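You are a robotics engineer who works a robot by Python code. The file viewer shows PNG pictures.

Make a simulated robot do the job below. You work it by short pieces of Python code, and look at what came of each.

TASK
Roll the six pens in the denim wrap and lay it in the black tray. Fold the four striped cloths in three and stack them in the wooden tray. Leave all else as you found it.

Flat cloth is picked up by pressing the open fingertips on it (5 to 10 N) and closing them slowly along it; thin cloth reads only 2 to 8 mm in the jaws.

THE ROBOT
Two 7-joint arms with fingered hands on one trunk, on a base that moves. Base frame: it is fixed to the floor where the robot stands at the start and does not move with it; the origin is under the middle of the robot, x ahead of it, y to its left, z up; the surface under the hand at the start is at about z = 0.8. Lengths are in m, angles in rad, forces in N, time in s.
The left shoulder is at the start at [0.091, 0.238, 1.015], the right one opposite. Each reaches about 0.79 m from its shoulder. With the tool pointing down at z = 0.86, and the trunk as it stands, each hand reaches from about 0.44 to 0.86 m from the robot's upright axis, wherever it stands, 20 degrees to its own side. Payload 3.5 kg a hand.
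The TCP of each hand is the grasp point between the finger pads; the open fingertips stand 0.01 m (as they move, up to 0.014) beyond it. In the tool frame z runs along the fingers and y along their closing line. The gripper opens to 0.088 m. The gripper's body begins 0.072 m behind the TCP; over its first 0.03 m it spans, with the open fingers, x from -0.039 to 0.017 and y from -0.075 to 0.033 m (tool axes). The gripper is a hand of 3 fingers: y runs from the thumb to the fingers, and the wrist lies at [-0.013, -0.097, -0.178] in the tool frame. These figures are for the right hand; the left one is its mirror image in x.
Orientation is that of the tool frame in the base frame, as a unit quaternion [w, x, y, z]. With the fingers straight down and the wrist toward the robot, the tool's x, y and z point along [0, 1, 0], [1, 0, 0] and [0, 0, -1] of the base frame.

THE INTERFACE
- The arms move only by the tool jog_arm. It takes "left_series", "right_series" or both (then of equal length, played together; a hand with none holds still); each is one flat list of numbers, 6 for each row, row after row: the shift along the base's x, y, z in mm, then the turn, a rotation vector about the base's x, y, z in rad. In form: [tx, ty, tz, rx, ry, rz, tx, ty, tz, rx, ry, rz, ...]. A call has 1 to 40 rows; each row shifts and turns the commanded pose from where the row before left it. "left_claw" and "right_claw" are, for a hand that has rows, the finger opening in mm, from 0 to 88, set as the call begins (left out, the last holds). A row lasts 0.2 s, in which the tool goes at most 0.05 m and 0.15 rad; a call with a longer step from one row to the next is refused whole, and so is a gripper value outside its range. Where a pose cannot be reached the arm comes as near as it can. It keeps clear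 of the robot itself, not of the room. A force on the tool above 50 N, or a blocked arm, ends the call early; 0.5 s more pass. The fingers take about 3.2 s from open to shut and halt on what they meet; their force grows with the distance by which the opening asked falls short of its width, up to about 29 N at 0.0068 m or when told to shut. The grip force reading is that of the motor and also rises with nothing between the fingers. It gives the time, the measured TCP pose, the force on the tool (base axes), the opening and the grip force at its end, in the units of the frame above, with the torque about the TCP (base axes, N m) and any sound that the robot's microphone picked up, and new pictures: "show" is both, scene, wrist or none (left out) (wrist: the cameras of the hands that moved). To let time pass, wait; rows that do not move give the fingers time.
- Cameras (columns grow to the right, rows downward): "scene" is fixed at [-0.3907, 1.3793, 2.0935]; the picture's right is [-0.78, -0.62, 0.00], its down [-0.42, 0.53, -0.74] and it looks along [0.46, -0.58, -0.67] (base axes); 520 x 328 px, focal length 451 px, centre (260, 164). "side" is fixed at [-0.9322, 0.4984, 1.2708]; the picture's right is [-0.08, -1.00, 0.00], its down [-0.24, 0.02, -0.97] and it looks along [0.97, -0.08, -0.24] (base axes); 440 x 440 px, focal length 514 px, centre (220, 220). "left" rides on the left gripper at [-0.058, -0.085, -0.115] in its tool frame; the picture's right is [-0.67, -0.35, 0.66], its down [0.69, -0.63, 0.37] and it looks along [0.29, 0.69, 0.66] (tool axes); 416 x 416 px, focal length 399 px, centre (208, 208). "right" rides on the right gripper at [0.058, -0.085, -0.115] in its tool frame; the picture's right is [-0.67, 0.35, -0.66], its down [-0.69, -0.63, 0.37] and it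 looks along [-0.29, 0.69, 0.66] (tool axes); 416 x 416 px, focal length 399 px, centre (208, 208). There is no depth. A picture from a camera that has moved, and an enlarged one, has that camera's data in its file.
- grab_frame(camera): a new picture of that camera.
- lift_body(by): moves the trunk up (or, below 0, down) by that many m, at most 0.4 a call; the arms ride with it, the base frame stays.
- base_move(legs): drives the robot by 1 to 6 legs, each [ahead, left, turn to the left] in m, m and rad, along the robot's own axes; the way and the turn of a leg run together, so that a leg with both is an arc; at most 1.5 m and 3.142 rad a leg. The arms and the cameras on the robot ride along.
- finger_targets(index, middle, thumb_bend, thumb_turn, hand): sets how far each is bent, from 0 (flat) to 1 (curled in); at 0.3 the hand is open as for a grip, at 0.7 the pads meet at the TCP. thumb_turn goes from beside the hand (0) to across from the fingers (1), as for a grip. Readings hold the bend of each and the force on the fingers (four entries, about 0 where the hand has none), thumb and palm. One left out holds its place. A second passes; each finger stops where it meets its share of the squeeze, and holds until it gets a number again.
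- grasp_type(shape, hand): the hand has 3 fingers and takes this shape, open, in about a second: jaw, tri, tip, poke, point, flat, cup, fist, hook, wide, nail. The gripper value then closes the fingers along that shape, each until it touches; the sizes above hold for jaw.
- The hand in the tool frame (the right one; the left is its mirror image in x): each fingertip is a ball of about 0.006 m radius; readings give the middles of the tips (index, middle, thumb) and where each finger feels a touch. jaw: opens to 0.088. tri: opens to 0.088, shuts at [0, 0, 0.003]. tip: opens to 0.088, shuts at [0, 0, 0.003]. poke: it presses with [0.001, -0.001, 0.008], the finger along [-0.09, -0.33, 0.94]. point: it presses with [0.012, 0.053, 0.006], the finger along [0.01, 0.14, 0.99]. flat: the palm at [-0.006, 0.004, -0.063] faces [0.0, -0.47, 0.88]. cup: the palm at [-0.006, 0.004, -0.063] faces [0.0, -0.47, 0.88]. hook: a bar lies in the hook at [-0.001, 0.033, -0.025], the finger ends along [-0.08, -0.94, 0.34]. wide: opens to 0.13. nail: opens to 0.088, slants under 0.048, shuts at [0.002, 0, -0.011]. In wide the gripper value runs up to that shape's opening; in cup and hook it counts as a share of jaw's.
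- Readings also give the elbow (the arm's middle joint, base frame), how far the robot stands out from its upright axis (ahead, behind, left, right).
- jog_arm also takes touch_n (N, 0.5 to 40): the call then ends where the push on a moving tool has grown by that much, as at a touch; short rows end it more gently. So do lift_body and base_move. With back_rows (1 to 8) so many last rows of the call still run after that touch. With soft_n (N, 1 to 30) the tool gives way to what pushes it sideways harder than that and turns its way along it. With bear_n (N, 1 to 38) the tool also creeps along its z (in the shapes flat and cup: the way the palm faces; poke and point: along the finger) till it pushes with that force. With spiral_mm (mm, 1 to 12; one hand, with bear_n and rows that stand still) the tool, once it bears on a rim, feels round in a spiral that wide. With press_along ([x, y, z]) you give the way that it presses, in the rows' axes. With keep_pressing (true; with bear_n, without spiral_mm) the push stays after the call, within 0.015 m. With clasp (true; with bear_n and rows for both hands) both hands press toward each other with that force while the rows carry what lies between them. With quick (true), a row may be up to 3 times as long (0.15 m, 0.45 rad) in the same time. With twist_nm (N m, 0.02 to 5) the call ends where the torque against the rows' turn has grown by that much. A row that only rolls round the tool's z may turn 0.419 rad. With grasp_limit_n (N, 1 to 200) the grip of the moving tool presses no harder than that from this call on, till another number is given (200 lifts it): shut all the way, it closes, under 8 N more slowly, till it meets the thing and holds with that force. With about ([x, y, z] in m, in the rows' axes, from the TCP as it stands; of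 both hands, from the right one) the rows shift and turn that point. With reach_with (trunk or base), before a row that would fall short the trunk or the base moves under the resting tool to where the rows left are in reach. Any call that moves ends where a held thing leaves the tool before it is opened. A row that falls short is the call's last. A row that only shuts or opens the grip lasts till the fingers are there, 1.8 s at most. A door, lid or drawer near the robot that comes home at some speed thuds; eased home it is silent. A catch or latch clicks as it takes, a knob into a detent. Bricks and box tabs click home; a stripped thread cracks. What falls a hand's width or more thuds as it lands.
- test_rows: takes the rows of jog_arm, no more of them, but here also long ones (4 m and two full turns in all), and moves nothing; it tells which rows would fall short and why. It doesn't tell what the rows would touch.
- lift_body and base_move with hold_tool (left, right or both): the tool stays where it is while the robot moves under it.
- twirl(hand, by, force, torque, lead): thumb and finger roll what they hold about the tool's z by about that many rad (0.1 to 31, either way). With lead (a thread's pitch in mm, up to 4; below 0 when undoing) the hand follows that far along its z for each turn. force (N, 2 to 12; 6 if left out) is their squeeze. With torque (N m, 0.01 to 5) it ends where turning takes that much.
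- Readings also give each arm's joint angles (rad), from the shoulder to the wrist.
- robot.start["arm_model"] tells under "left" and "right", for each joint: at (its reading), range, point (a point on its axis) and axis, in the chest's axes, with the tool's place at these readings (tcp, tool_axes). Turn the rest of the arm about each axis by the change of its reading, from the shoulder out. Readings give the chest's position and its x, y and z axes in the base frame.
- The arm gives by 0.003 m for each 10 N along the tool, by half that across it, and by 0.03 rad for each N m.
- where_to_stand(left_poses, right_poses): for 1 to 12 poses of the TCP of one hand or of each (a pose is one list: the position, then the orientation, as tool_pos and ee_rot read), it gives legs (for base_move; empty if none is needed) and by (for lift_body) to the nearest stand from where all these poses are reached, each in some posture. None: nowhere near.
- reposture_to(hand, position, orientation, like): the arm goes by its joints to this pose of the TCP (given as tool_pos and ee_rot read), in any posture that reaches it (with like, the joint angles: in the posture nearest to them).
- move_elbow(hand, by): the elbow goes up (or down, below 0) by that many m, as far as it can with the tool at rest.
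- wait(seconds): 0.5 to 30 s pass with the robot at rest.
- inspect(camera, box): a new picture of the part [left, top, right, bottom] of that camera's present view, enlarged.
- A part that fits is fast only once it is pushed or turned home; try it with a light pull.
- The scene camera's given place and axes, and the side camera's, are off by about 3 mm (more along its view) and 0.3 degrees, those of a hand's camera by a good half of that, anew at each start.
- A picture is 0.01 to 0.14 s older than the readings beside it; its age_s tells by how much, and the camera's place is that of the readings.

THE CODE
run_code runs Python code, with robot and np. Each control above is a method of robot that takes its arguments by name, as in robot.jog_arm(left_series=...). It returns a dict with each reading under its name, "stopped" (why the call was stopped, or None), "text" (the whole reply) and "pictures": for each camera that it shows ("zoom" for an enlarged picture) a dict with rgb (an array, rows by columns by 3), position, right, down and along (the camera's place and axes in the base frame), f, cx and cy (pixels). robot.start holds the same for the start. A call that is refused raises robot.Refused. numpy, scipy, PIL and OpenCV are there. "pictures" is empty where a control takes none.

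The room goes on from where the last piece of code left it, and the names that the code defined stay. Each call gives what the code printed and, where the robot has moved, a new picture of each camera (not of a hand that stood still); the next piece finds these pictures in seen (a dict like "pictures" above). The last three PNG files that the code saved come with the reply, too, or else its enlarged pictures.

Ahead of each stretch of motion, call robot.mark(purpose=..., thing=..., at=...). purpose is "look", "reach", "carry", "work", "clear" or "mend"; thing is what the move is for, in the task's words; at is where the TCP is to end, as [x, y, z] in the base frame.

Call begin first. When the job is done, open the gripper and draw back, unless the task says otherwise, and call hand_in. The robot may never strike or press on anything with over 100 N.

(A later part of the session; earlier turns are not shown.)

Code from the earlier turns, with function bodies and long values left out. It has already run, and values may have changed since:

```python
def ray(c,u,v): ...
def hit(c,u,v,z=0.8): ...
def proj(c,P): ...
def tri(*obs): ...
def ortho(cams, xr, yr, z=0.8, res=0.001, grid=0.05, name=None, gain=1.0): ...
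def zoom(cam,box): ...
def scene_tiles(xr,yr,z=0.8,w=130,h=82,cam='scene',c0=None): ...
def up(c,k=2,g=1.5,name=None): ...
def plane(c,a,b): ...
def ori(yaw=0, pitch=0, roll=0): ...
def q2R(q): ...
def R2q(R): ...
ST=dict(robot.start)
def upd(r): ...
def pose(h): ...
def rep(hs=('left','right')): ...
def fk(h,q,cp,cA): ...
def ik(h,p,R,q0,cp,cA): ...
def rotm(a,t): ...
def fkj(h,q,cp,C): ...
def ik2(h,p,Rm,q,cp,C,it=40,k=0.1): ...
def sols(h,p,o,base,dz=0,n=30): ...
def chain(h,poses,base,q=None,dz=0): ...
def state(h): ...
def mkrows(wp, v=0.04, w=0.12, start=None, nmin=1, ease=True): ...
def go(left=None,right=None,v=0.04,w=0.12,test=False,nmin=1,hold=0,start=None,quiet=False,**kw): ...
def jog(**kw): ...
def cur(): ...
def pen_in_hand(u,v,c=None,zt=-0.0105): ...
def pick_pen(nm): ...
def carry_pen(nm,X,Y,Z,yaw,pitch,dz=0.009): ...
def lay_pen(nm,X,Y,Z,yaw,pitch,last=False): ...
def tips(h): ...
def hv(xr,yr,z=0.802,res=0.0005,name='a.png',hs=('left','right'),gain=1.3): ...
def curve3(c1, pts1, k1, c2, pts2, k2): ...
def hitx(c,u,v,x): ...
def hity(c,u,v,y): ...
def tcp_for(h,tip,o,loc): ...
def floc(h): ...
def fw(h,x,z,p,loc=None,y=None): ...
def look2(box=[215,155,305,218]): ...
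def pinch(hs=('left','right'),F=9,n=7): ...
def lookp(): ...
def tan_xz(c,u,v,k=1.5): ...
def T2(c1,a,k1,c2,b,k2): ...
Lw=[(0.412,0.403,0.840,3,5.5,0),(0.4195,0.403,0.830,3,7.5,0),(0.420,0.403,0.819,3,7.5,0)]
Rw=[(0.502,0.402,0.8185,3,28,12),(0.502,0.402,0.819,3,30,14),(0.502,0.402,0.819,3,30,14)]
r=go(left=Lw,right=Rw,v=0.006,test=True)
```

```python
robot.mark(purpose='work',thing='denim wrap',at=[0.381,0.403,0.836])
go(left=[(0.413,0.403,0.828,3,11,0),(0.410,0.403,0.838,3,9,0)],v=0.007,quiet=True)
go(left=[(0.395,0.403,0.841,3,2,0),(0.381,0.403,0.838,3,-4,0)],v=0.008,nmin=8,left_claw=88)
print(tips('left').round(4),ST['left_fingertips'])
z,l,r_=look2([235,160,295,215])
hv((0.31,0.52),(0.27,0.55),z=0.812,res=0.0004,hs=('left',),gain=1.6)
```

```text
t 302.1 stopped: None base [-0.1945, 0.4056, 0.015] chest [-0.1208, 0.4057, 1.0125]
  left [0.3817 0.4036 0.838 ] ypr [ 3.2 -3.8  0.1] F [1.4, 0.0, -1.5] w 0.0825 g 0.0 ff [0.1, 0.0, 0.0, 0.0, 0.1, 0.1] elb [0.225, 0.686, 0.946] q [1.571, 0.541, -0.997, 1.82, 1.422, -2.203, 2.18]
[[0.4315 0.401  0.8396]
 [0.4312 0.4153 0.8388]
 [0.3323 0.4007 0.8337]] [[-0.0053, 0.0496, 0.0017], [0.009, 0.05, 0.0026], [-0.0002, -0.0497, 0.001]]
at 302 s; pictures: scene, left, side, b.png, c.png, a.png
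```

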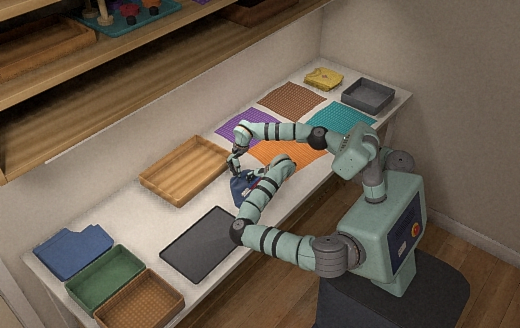

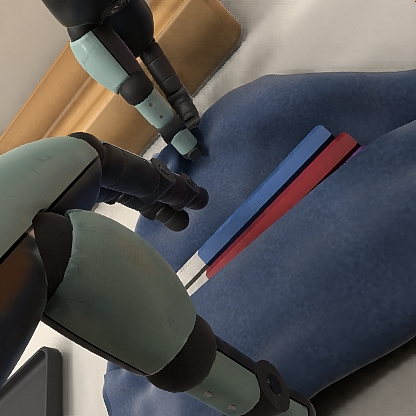

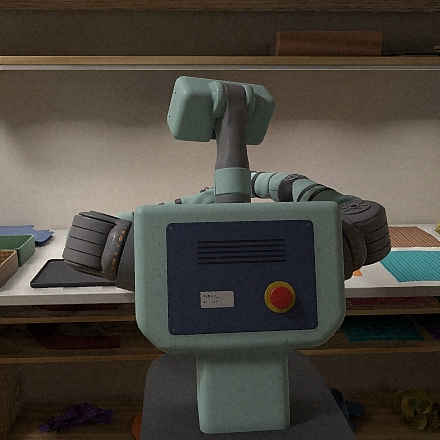

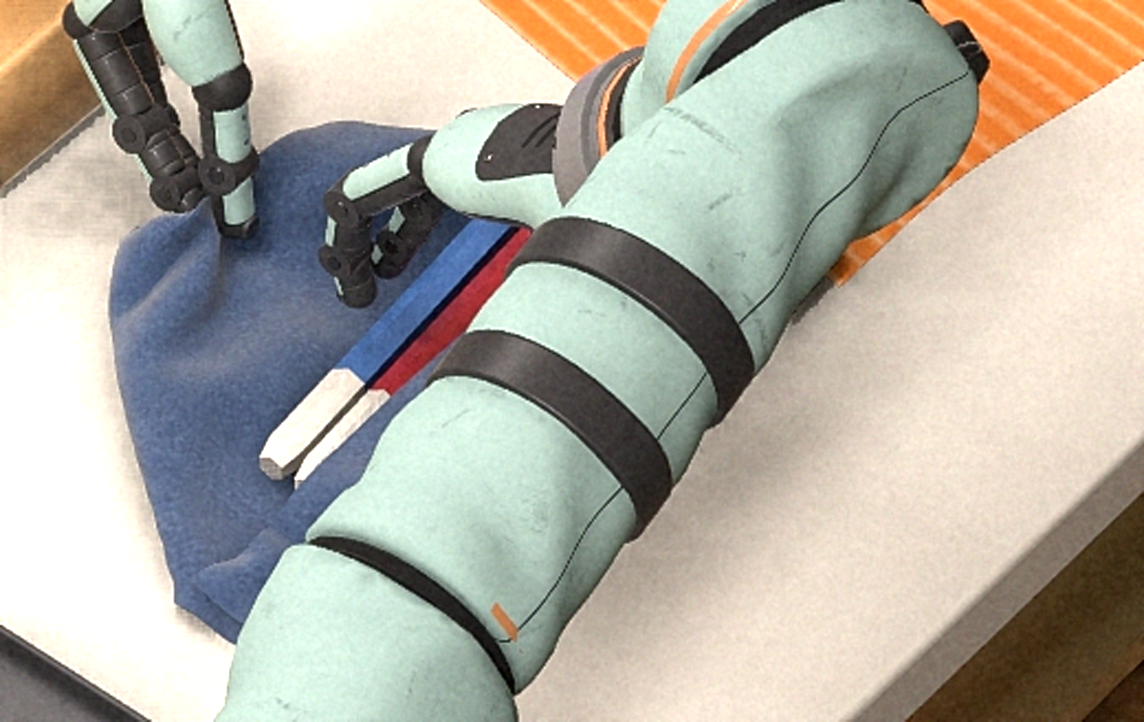

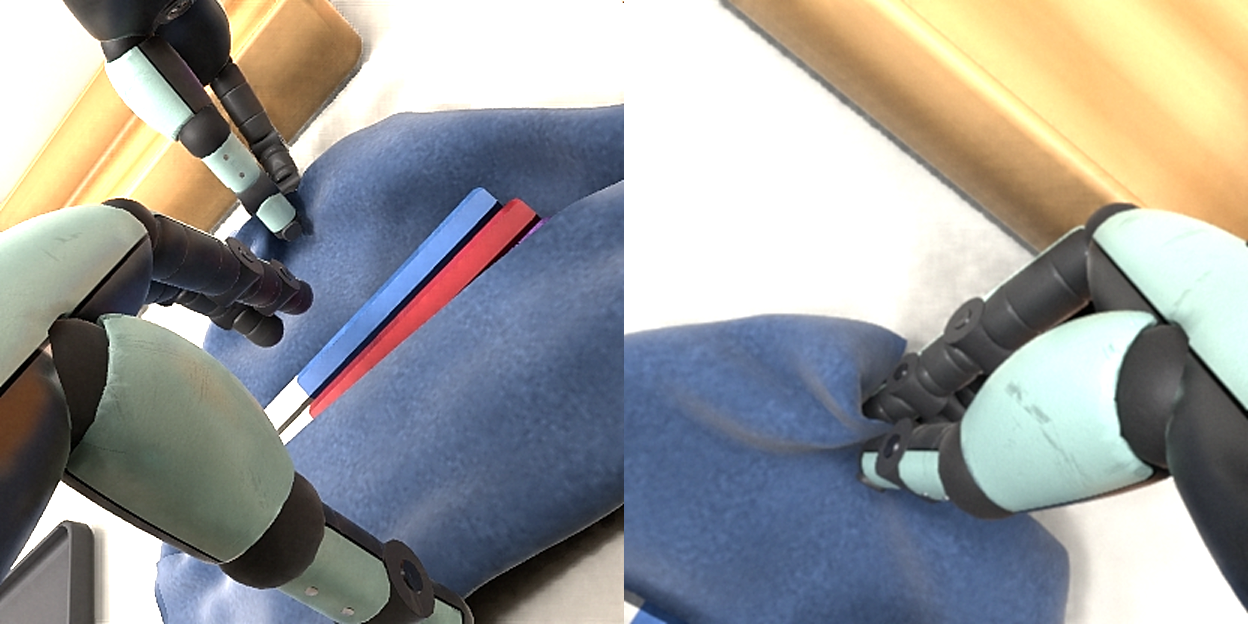

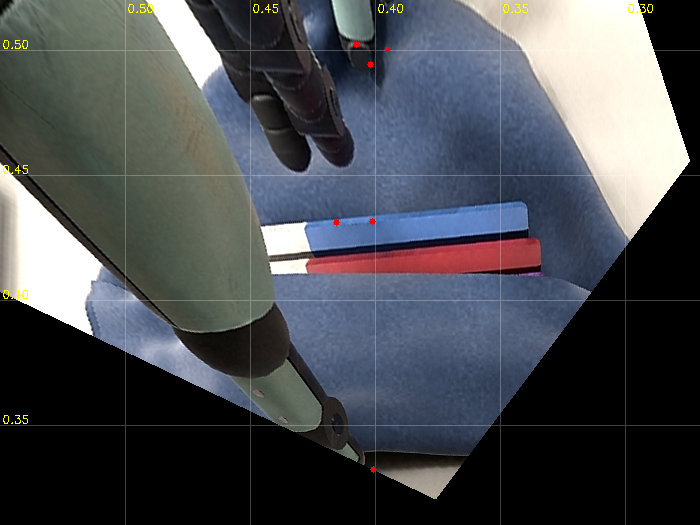

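```python
Lw=[(0.380,0.403,0.825,2,-6.5,0),(0.3805,0.403,0.8165,2,-7,0),(0.3885,0.403,0.8160,2,-6.8,0),(0.390,0.403,0.8105,2,-1,0)]
go(left=Lw,v=0.005,w=0.05,hold=1)
print(tips('left').round(4),ST['left_fingertips'])
z,l,r_=look2([235,160,295,215])
hv((0.31,0.52),(0.27,0.55),z=0.812,res=0.0004,hs=('left',),gain=1.6)
```

```text
t 304.2 stopped: None base [-0.1945, 0.4056, 0.015] chest [-0.1207, 0.4057, 1.0125]
  left [0.3896 0.4016 0.8103] ypr [ 1.9 -1.3 -0.3] F [0.9, 0.8, 0.4] w 0.0825 g 0.0 ff [0.2, 0.1, 0.1, 0.0, 0.0, 0.0] elb [0.221, 0.686, 0.931] q [1.524, 0.525, -1.002, 1.759, 1.347, -2.091, 2.07]
[[0.4394 0.398  0.8097]
 [0.4393 0.4123 0.8088]
 [0.34   0.3997 0.8082]] [[-0.0053, 0.0496, 0.0017], [0.009, 0.05, 0.0026], [-0.0002, -0.0497, 0.001]]
at 304 s; pictures: scene, left, side, b.png, c.png, a.png
```

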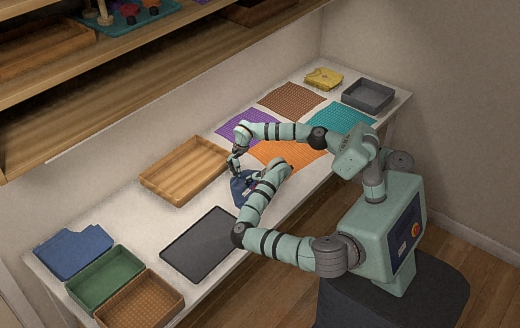

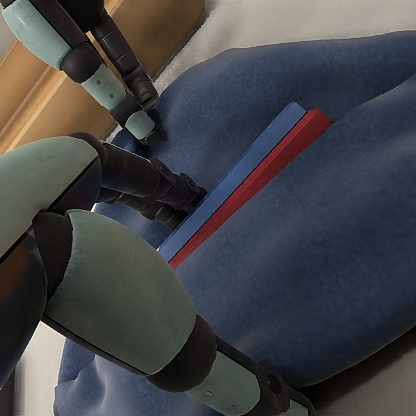

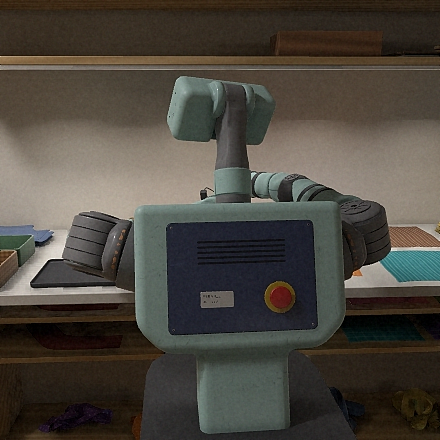

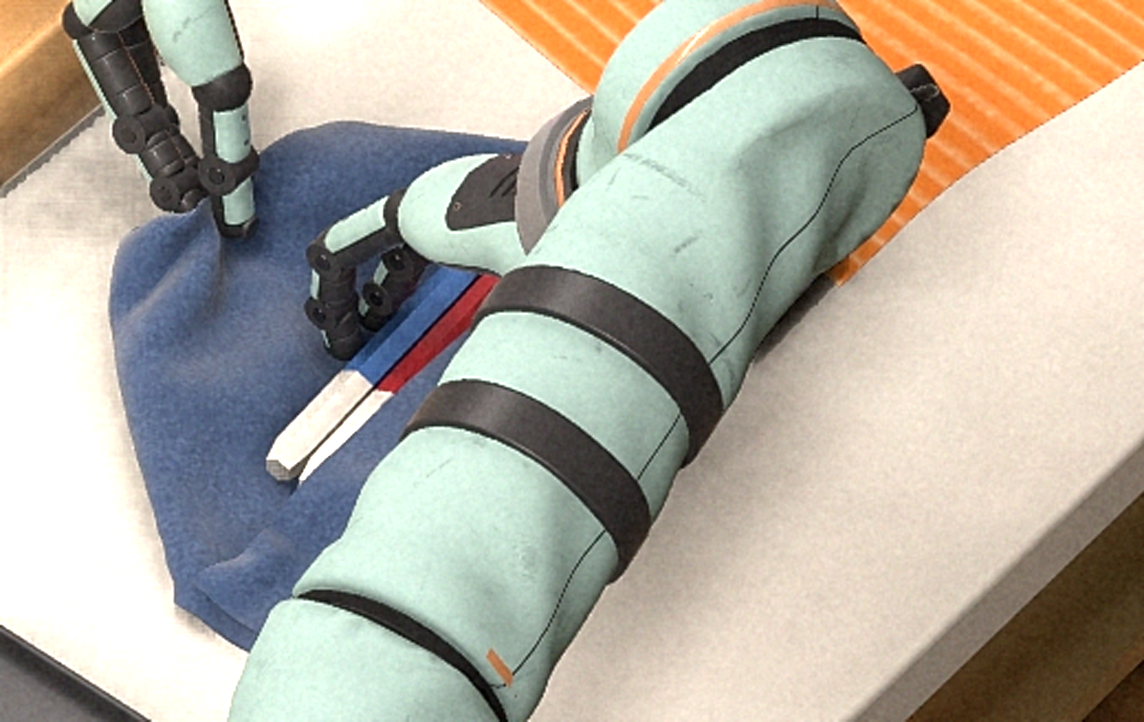

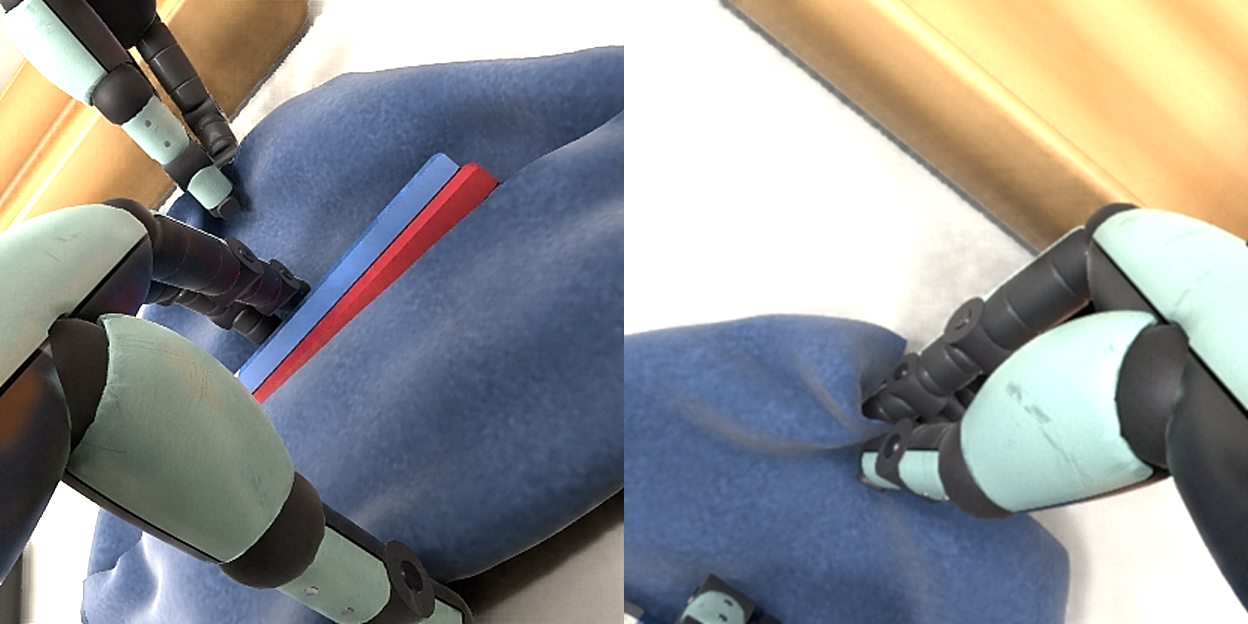

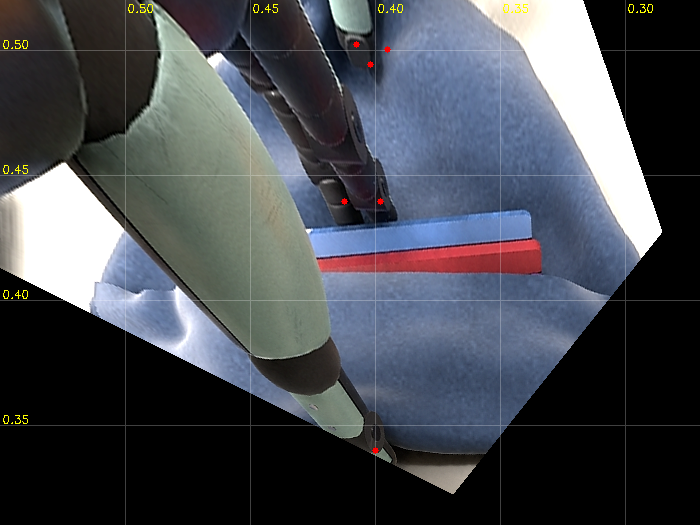

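```python
go(left=[(0.3935,0.402,0.8125,2,1.5,0),(0.397,0.402,0.8155,2,5,0)],v=0.003,w=0.04,nmin=3,left_claw=70,grasp_limit_n=12,hold=1)
print(tips('left').round(4),ST['left_fingertips'])
z,l,r_=look2([235,160,295,215])
hv((0.31,0.52),(0.27,0.55),z=0.812,res=0.0004,hs=('left',),gain=1.6)
```

```text
t 306.1 stopped: None base [-0.1945, 0.4056, 0.015] chest [-0.1208, 0.4057, 1.0125]
  left [0.3968 0.4026 0.8154] ypr [1.9 4.9 0.1] F [-1.9, -0.8, -2.3] w 0.0599 g 0.9 ff [1.1, 0.4, 0.0, 0.1, 0.9, 0.0] elb [0.224, 0.679, 0.94] q [1.56, 0.51, -0.969, 1.651, 1.468, -2.089, 1.998]
[[0.4333 0.3988 0.8078]
 [0.4325 0.4129 0.8095]
 [0.3629 0.4021 0.8156]] [[-0.005, 0.0369, 0.0045], [0.0091, 0.0364, 0.0028], [0.0006, -0.0338, 0.0027]]
at 306 s; pictures: scene, left, side, b.png, c.png, a.png
```

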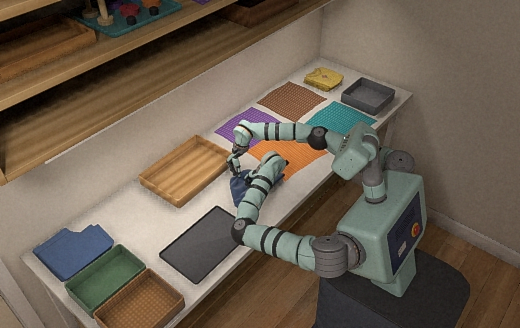

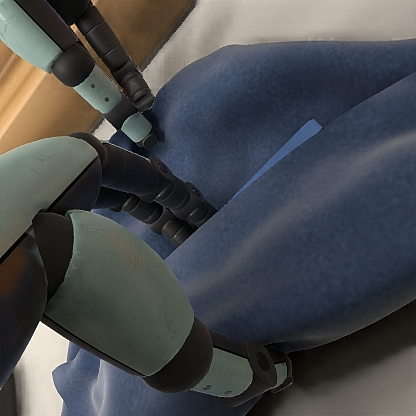

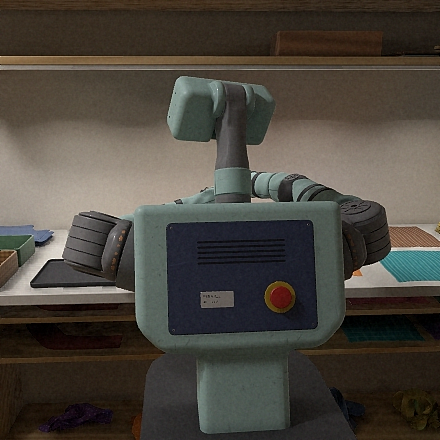

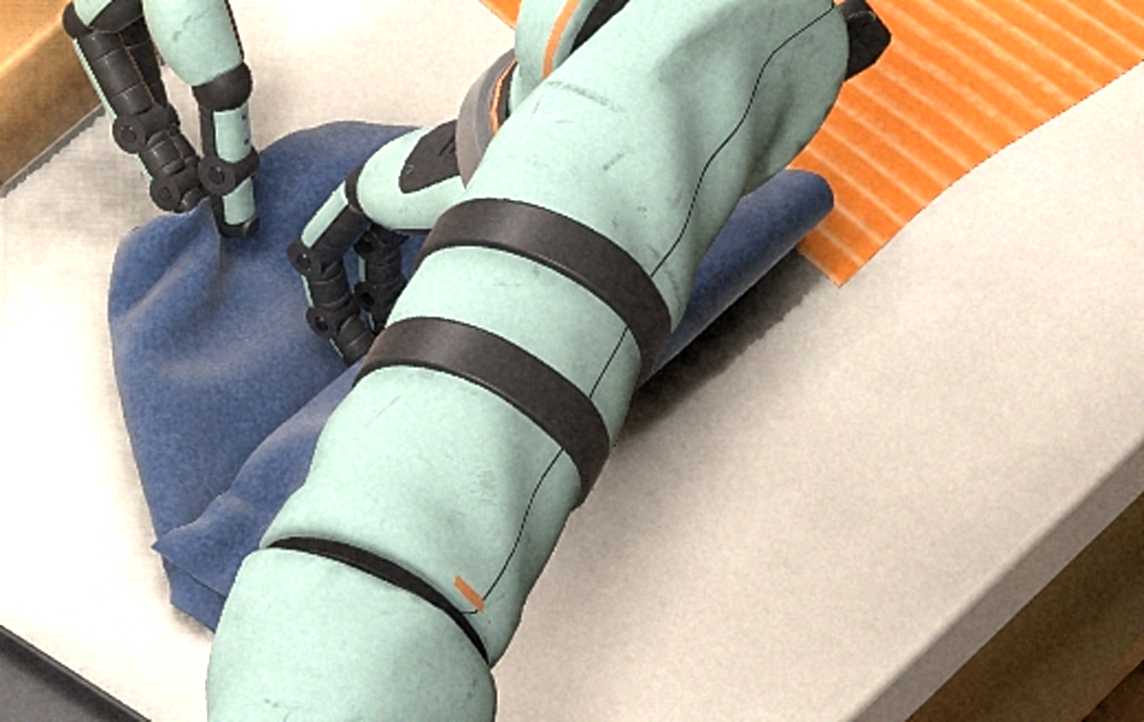

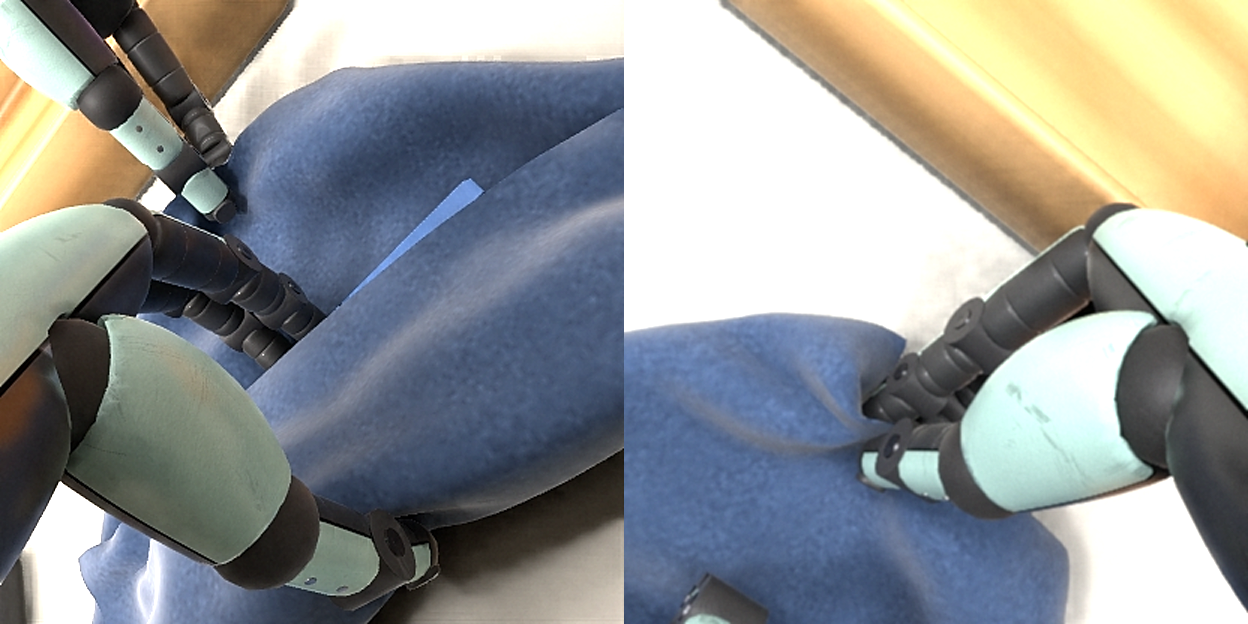

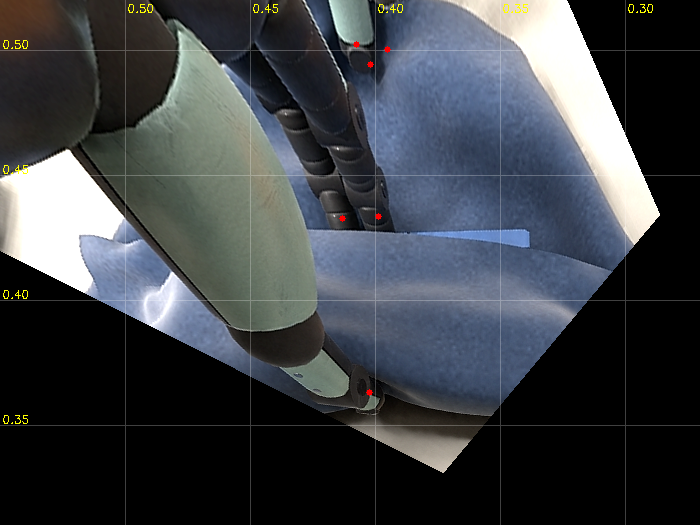

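```python
go(left=[(0.3925,0.402,0.8157,2,6,0)],v=0.002,w=0.04,nmin=3,left_claw=52,hold=1)
print(tips('left').round(4),ST['left_fingertips'])
z,l,r_=look2([235,160,295,215])
hv((0.31,0.52),(0.27,0.55),z=0.812,res=0.0004,hs=('left',),gain=1.6)
```

```text
t 307.1 stopped: stopped in row 4 (left hand): the held thing left the tool; the commanded pose is now the measured one base [-0.1945, 0.4056, 0.015] chest [-0.1208, 0.4057, 1.0125]
  left [0.3939 0.4023 0.8168] ypr [ 1.9  6.2 -0.1] F [0.9, 1.0, 0.4] w 0.0551 g 0.1 ff [1.0, 1.1, 0.0, 0.0, 1.7, 0.0] elb [0.225, 0.679, 0.942] q [1.566, 0.511, -0.963, 1.648, 1.499, -2.1, 2.002]
[[0.4266 0.3984 0.8095]
 [0.427  0.4128 0.8101]
 [0.3611 0.4008 0.8167]] [[-0.005, 0.0331, 0.0038], [0.0094, 0.034, 0.0031], [-0.0004, -0.0326, 0.0036]]
at 308 s; pictures: scene, left, side, b.png, c.png, a.png
```

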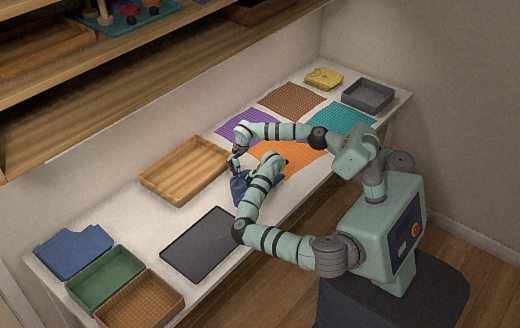

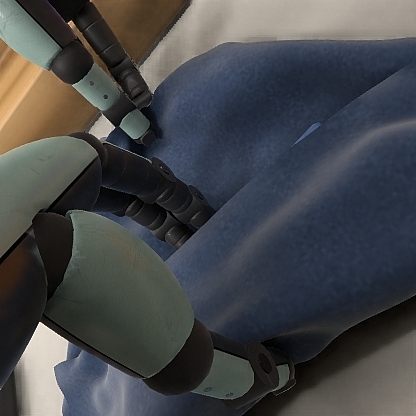

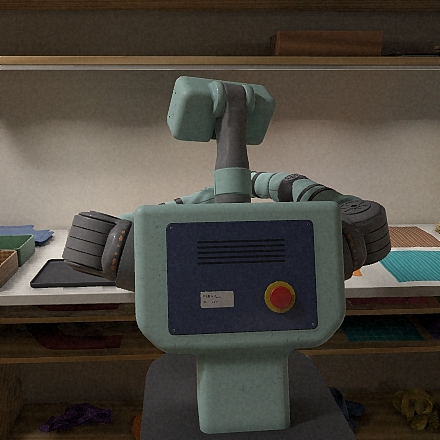

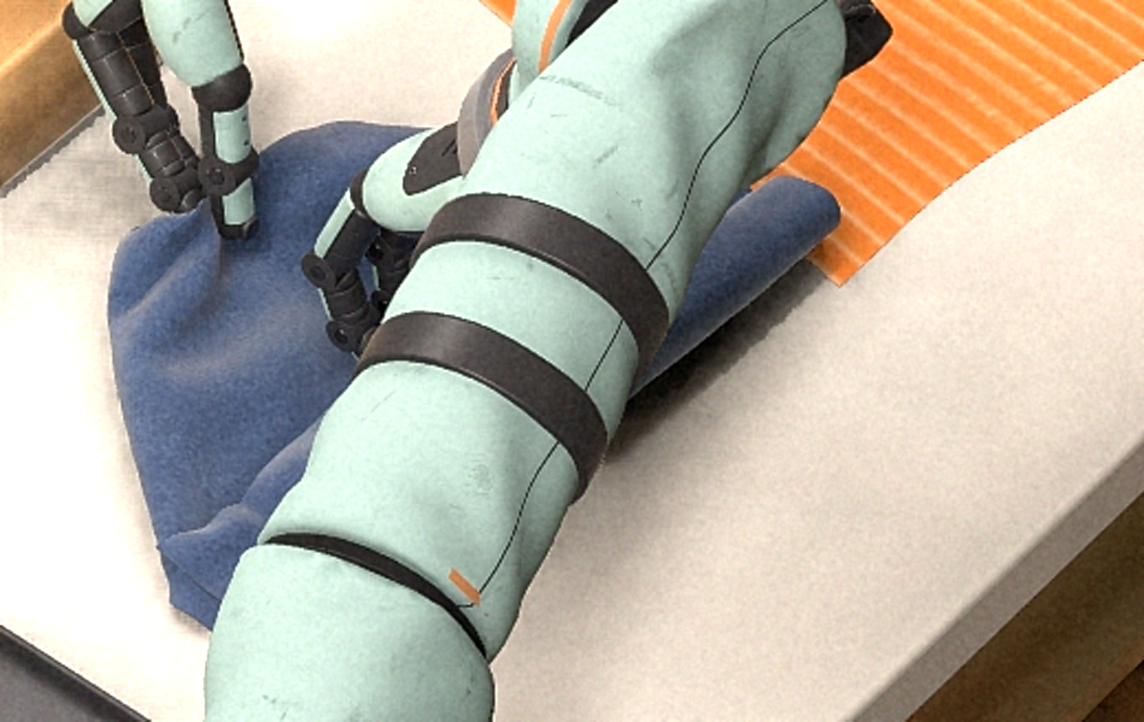

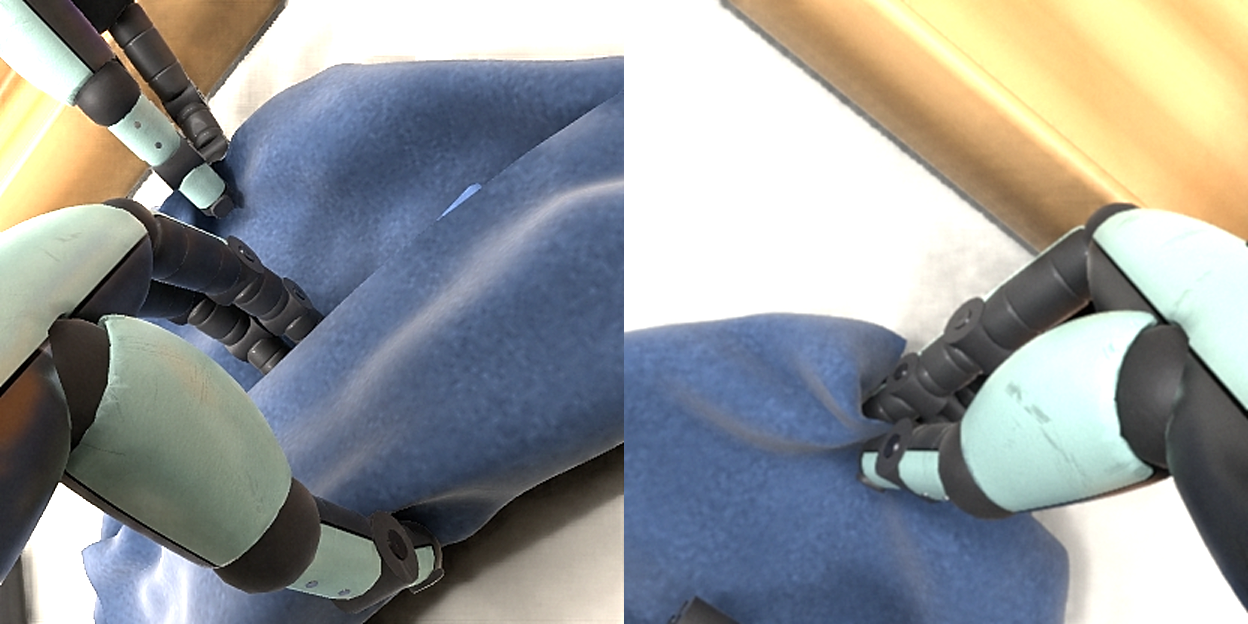

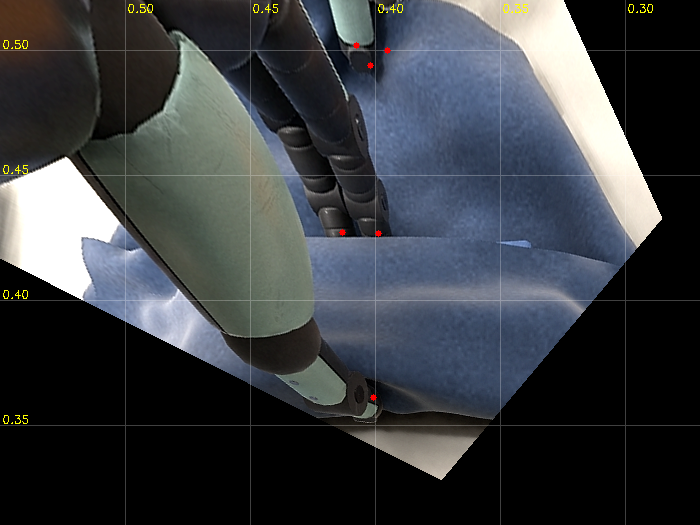

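```python
go(left=[(0.390,0.402,0.8162,2,6,0)],v=0.002,w=0.04,nmin=3,left_claw=44,hold=2)
print(tips('left').round(4),ST['left_fingertips'])
z,l,r_=look2([235,160,295,215])
hv((0.31,0.52),(0.27,0.55),z=0.812,res=0.0004,hs=('left',),gain=1.6)
```

```text
t 309.4 stopped: None base [-0.1945, 0.4056, 0.015] chest [-0.1209, 0.4056, 1.0125]
  left [0.3903 0.4023 0.817 ] ypr [ 1.9  6.2 -0.1] F [3.1, 0.5, 2.9] w 0.0544 g 0.0 ff [2.8, 1.8, 0.1, 0.0, 1.3, 0.0] elb [0.225, 0.6799, 0.942] q [1.564, 0.515, -0.967, 1.663, 1.508, -2.107, 2.019]
[[0.423  0.3984 0.8097]
 [0.4227 0.4122 0.8101]
 [0.3575 0.4008 0.8169]] [[-0.005, 0.0331, 0.0038], [0.0088, 0.0333, 0.0033], [-0.0004, -0.0326, 0.0036]]
at 309 s; pictures: scene, left, side, b.png, c.png, a.png
```

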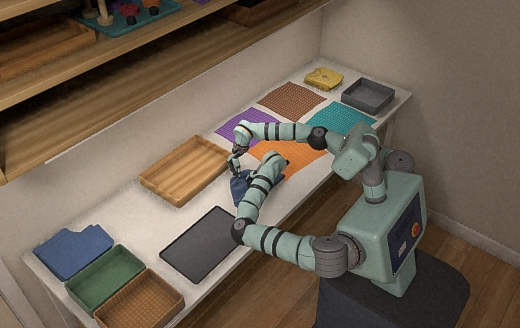

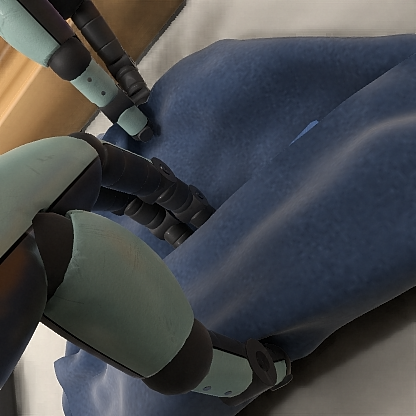

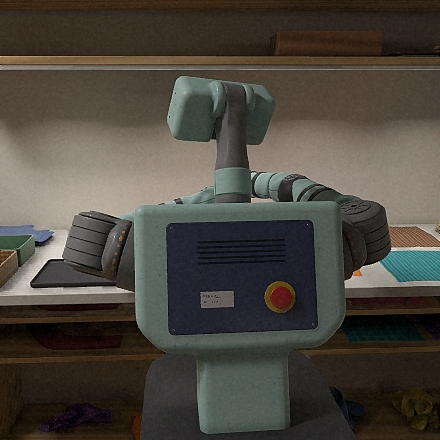

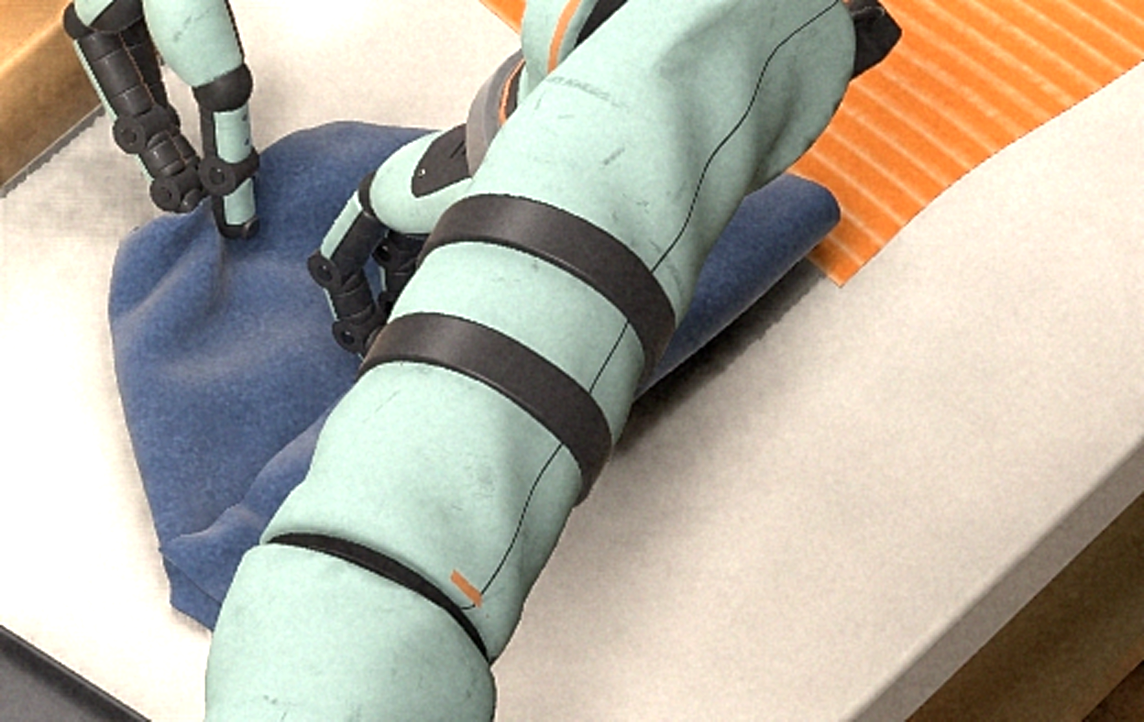

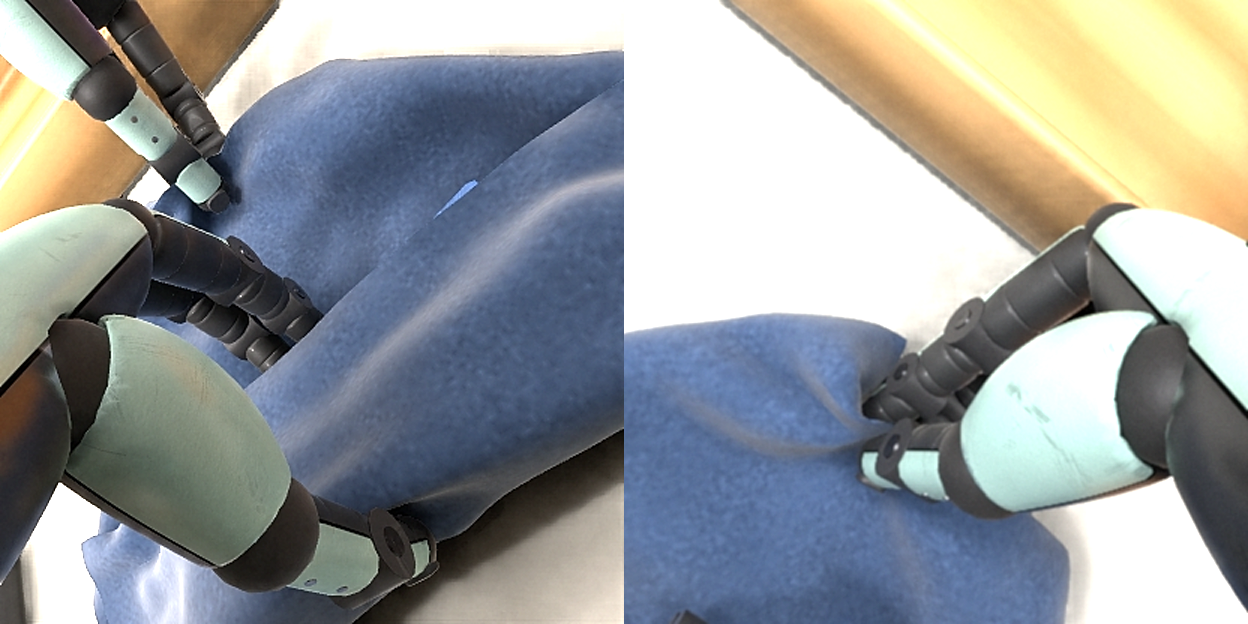

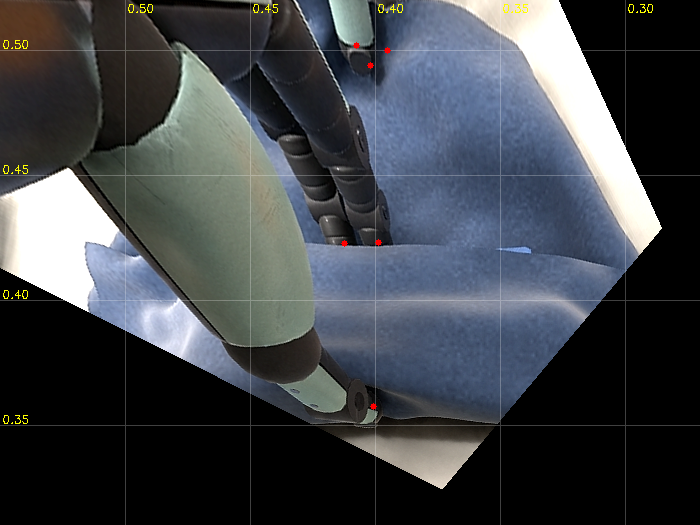

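```python
go(left=[(0.3925,0.402,0.8185,2,10,0),(0.397,0.402,0.819,2,12.5,0)],v=0.002,w=0.04,nmin=4,left_claw=44,hold=2)
print(tips('left').round(4),ST['left_fingertips'],ST['right_fingertips'])
z,l,r_=look2([235,160,295,215])
hv((0.31,0.52),(0.27,0.55),z=0.812,res=0.0004,hs=('left',),gain=1.6)
```

```text
t 311.4 stopped: None base [-0.1945, 0.4056, 0.015] chest [-0.1208, 0.4058, 1.0125]
  left [0.3964 0.4016 0.819 ] ypr [ 2.  12.3  0.1] F [-0.6, -0.2, -0.5] w 0.0503 g 0.0 ff [2.4, 1.1, 0.0, 0.1, 0.1, 0.0] elb [0.228, 0.67, 0.95] q [1.595, 0.49, -0.944, 1.545, 1.611, -2.11, 1.951]
[[0.4253 0.3965 0.809 ]
 [0.4252 0.4116 0.8096]
 [0.3661 0.4004 0.823 ]] [[-0.0061, 0.0302, 0.0037], [0.009, 0.0305, 0.003], [-0.0002, -0.0305, 0.0025]] [[0.005, 0.0021, 0.0028], [-0.0081, 0.0018, 0.0044], [-0.0006, -0.0061, 0.0036]]
at 312 s; pictures: scene, left, side, b.png, c.png, a.png
```

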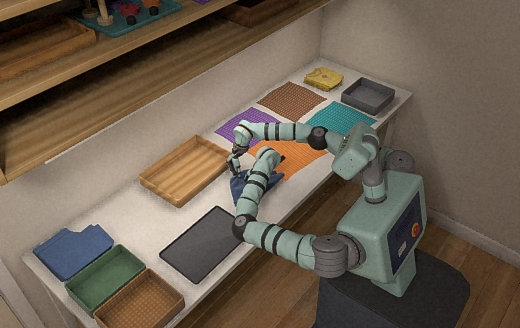

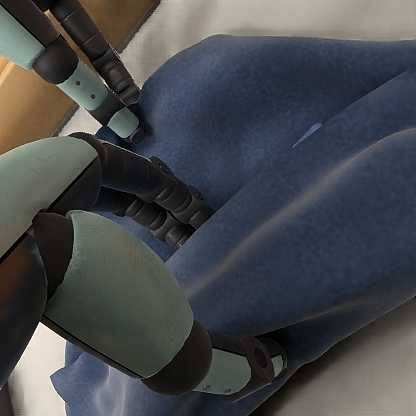

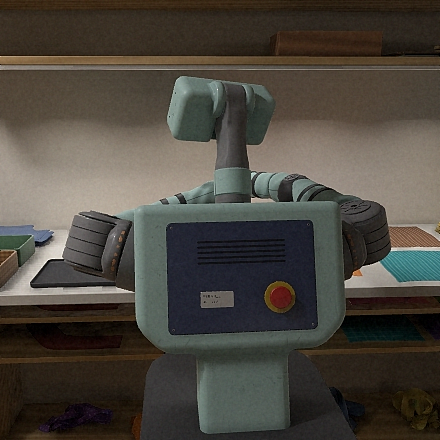

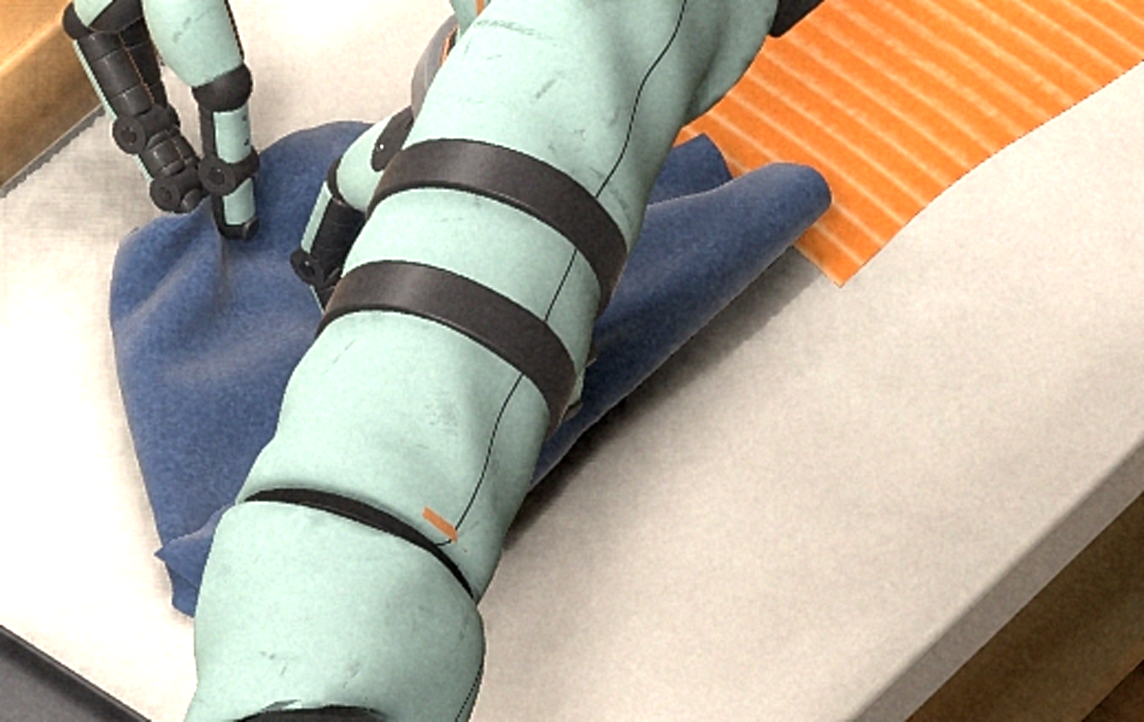

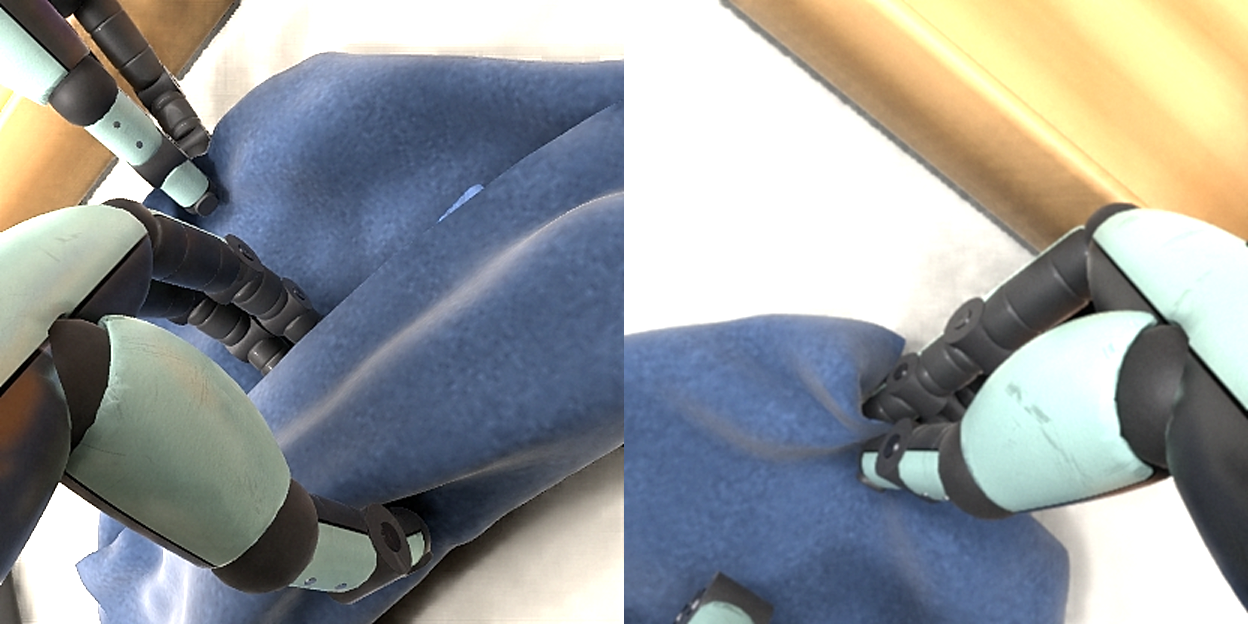

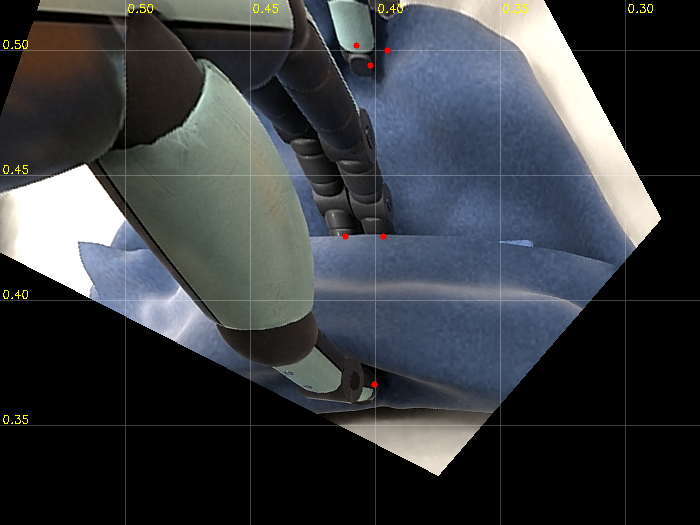

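```python
go(left=[(0.4045,0.402,0.8198,2,9.8,0)],v=0.003,w=0.04,nmin=3,left_claw=64,quiet=True)
go(left=[(0.4075,0.402,0.8305,2,-4,0)],v=0.005,w=0.07,hold=0)
print(tips('left').round(4),ST['left_fingertips'])
z,l,r_=look2([235,160,295,215])
hv((0.31,0.52),(0.27,0.55),z=0.812,res=0.0004,hs=('left',),gain=1.6)
```

```text
t 314.9 stopped: None base [-0.1945, 0.4056, 0.015] chest [-0.1208, 0.4057, 1.0125]
  left [0.4075 0.4018 0.8288] ypr [ 2.4 -4.2 -0.2] F [-0.8, 0.6, -2.6] w 0.0437 g 0.0 ff [0.0, 0.0, 0.1, 0.0, 0.0, 0.1] elb [0.224, 0.683, 0.941] q [1.559, 0.524, -0.991, 1.721, 1.314, -2.073, 2.035]
[[0.4356 0.3982 0.8278]
 [0.4334 0.4135 0.8274]
 [0.3791 0.4003 0.8239]] [[-0.0047, 0.0278, 0.0031], [0.0106, 0.0262, 0.0033], [-0.0003, -0.0287, 0.0028]]
at 315 s; pictures: scene, left, side, b.png, c.png, a.png
```

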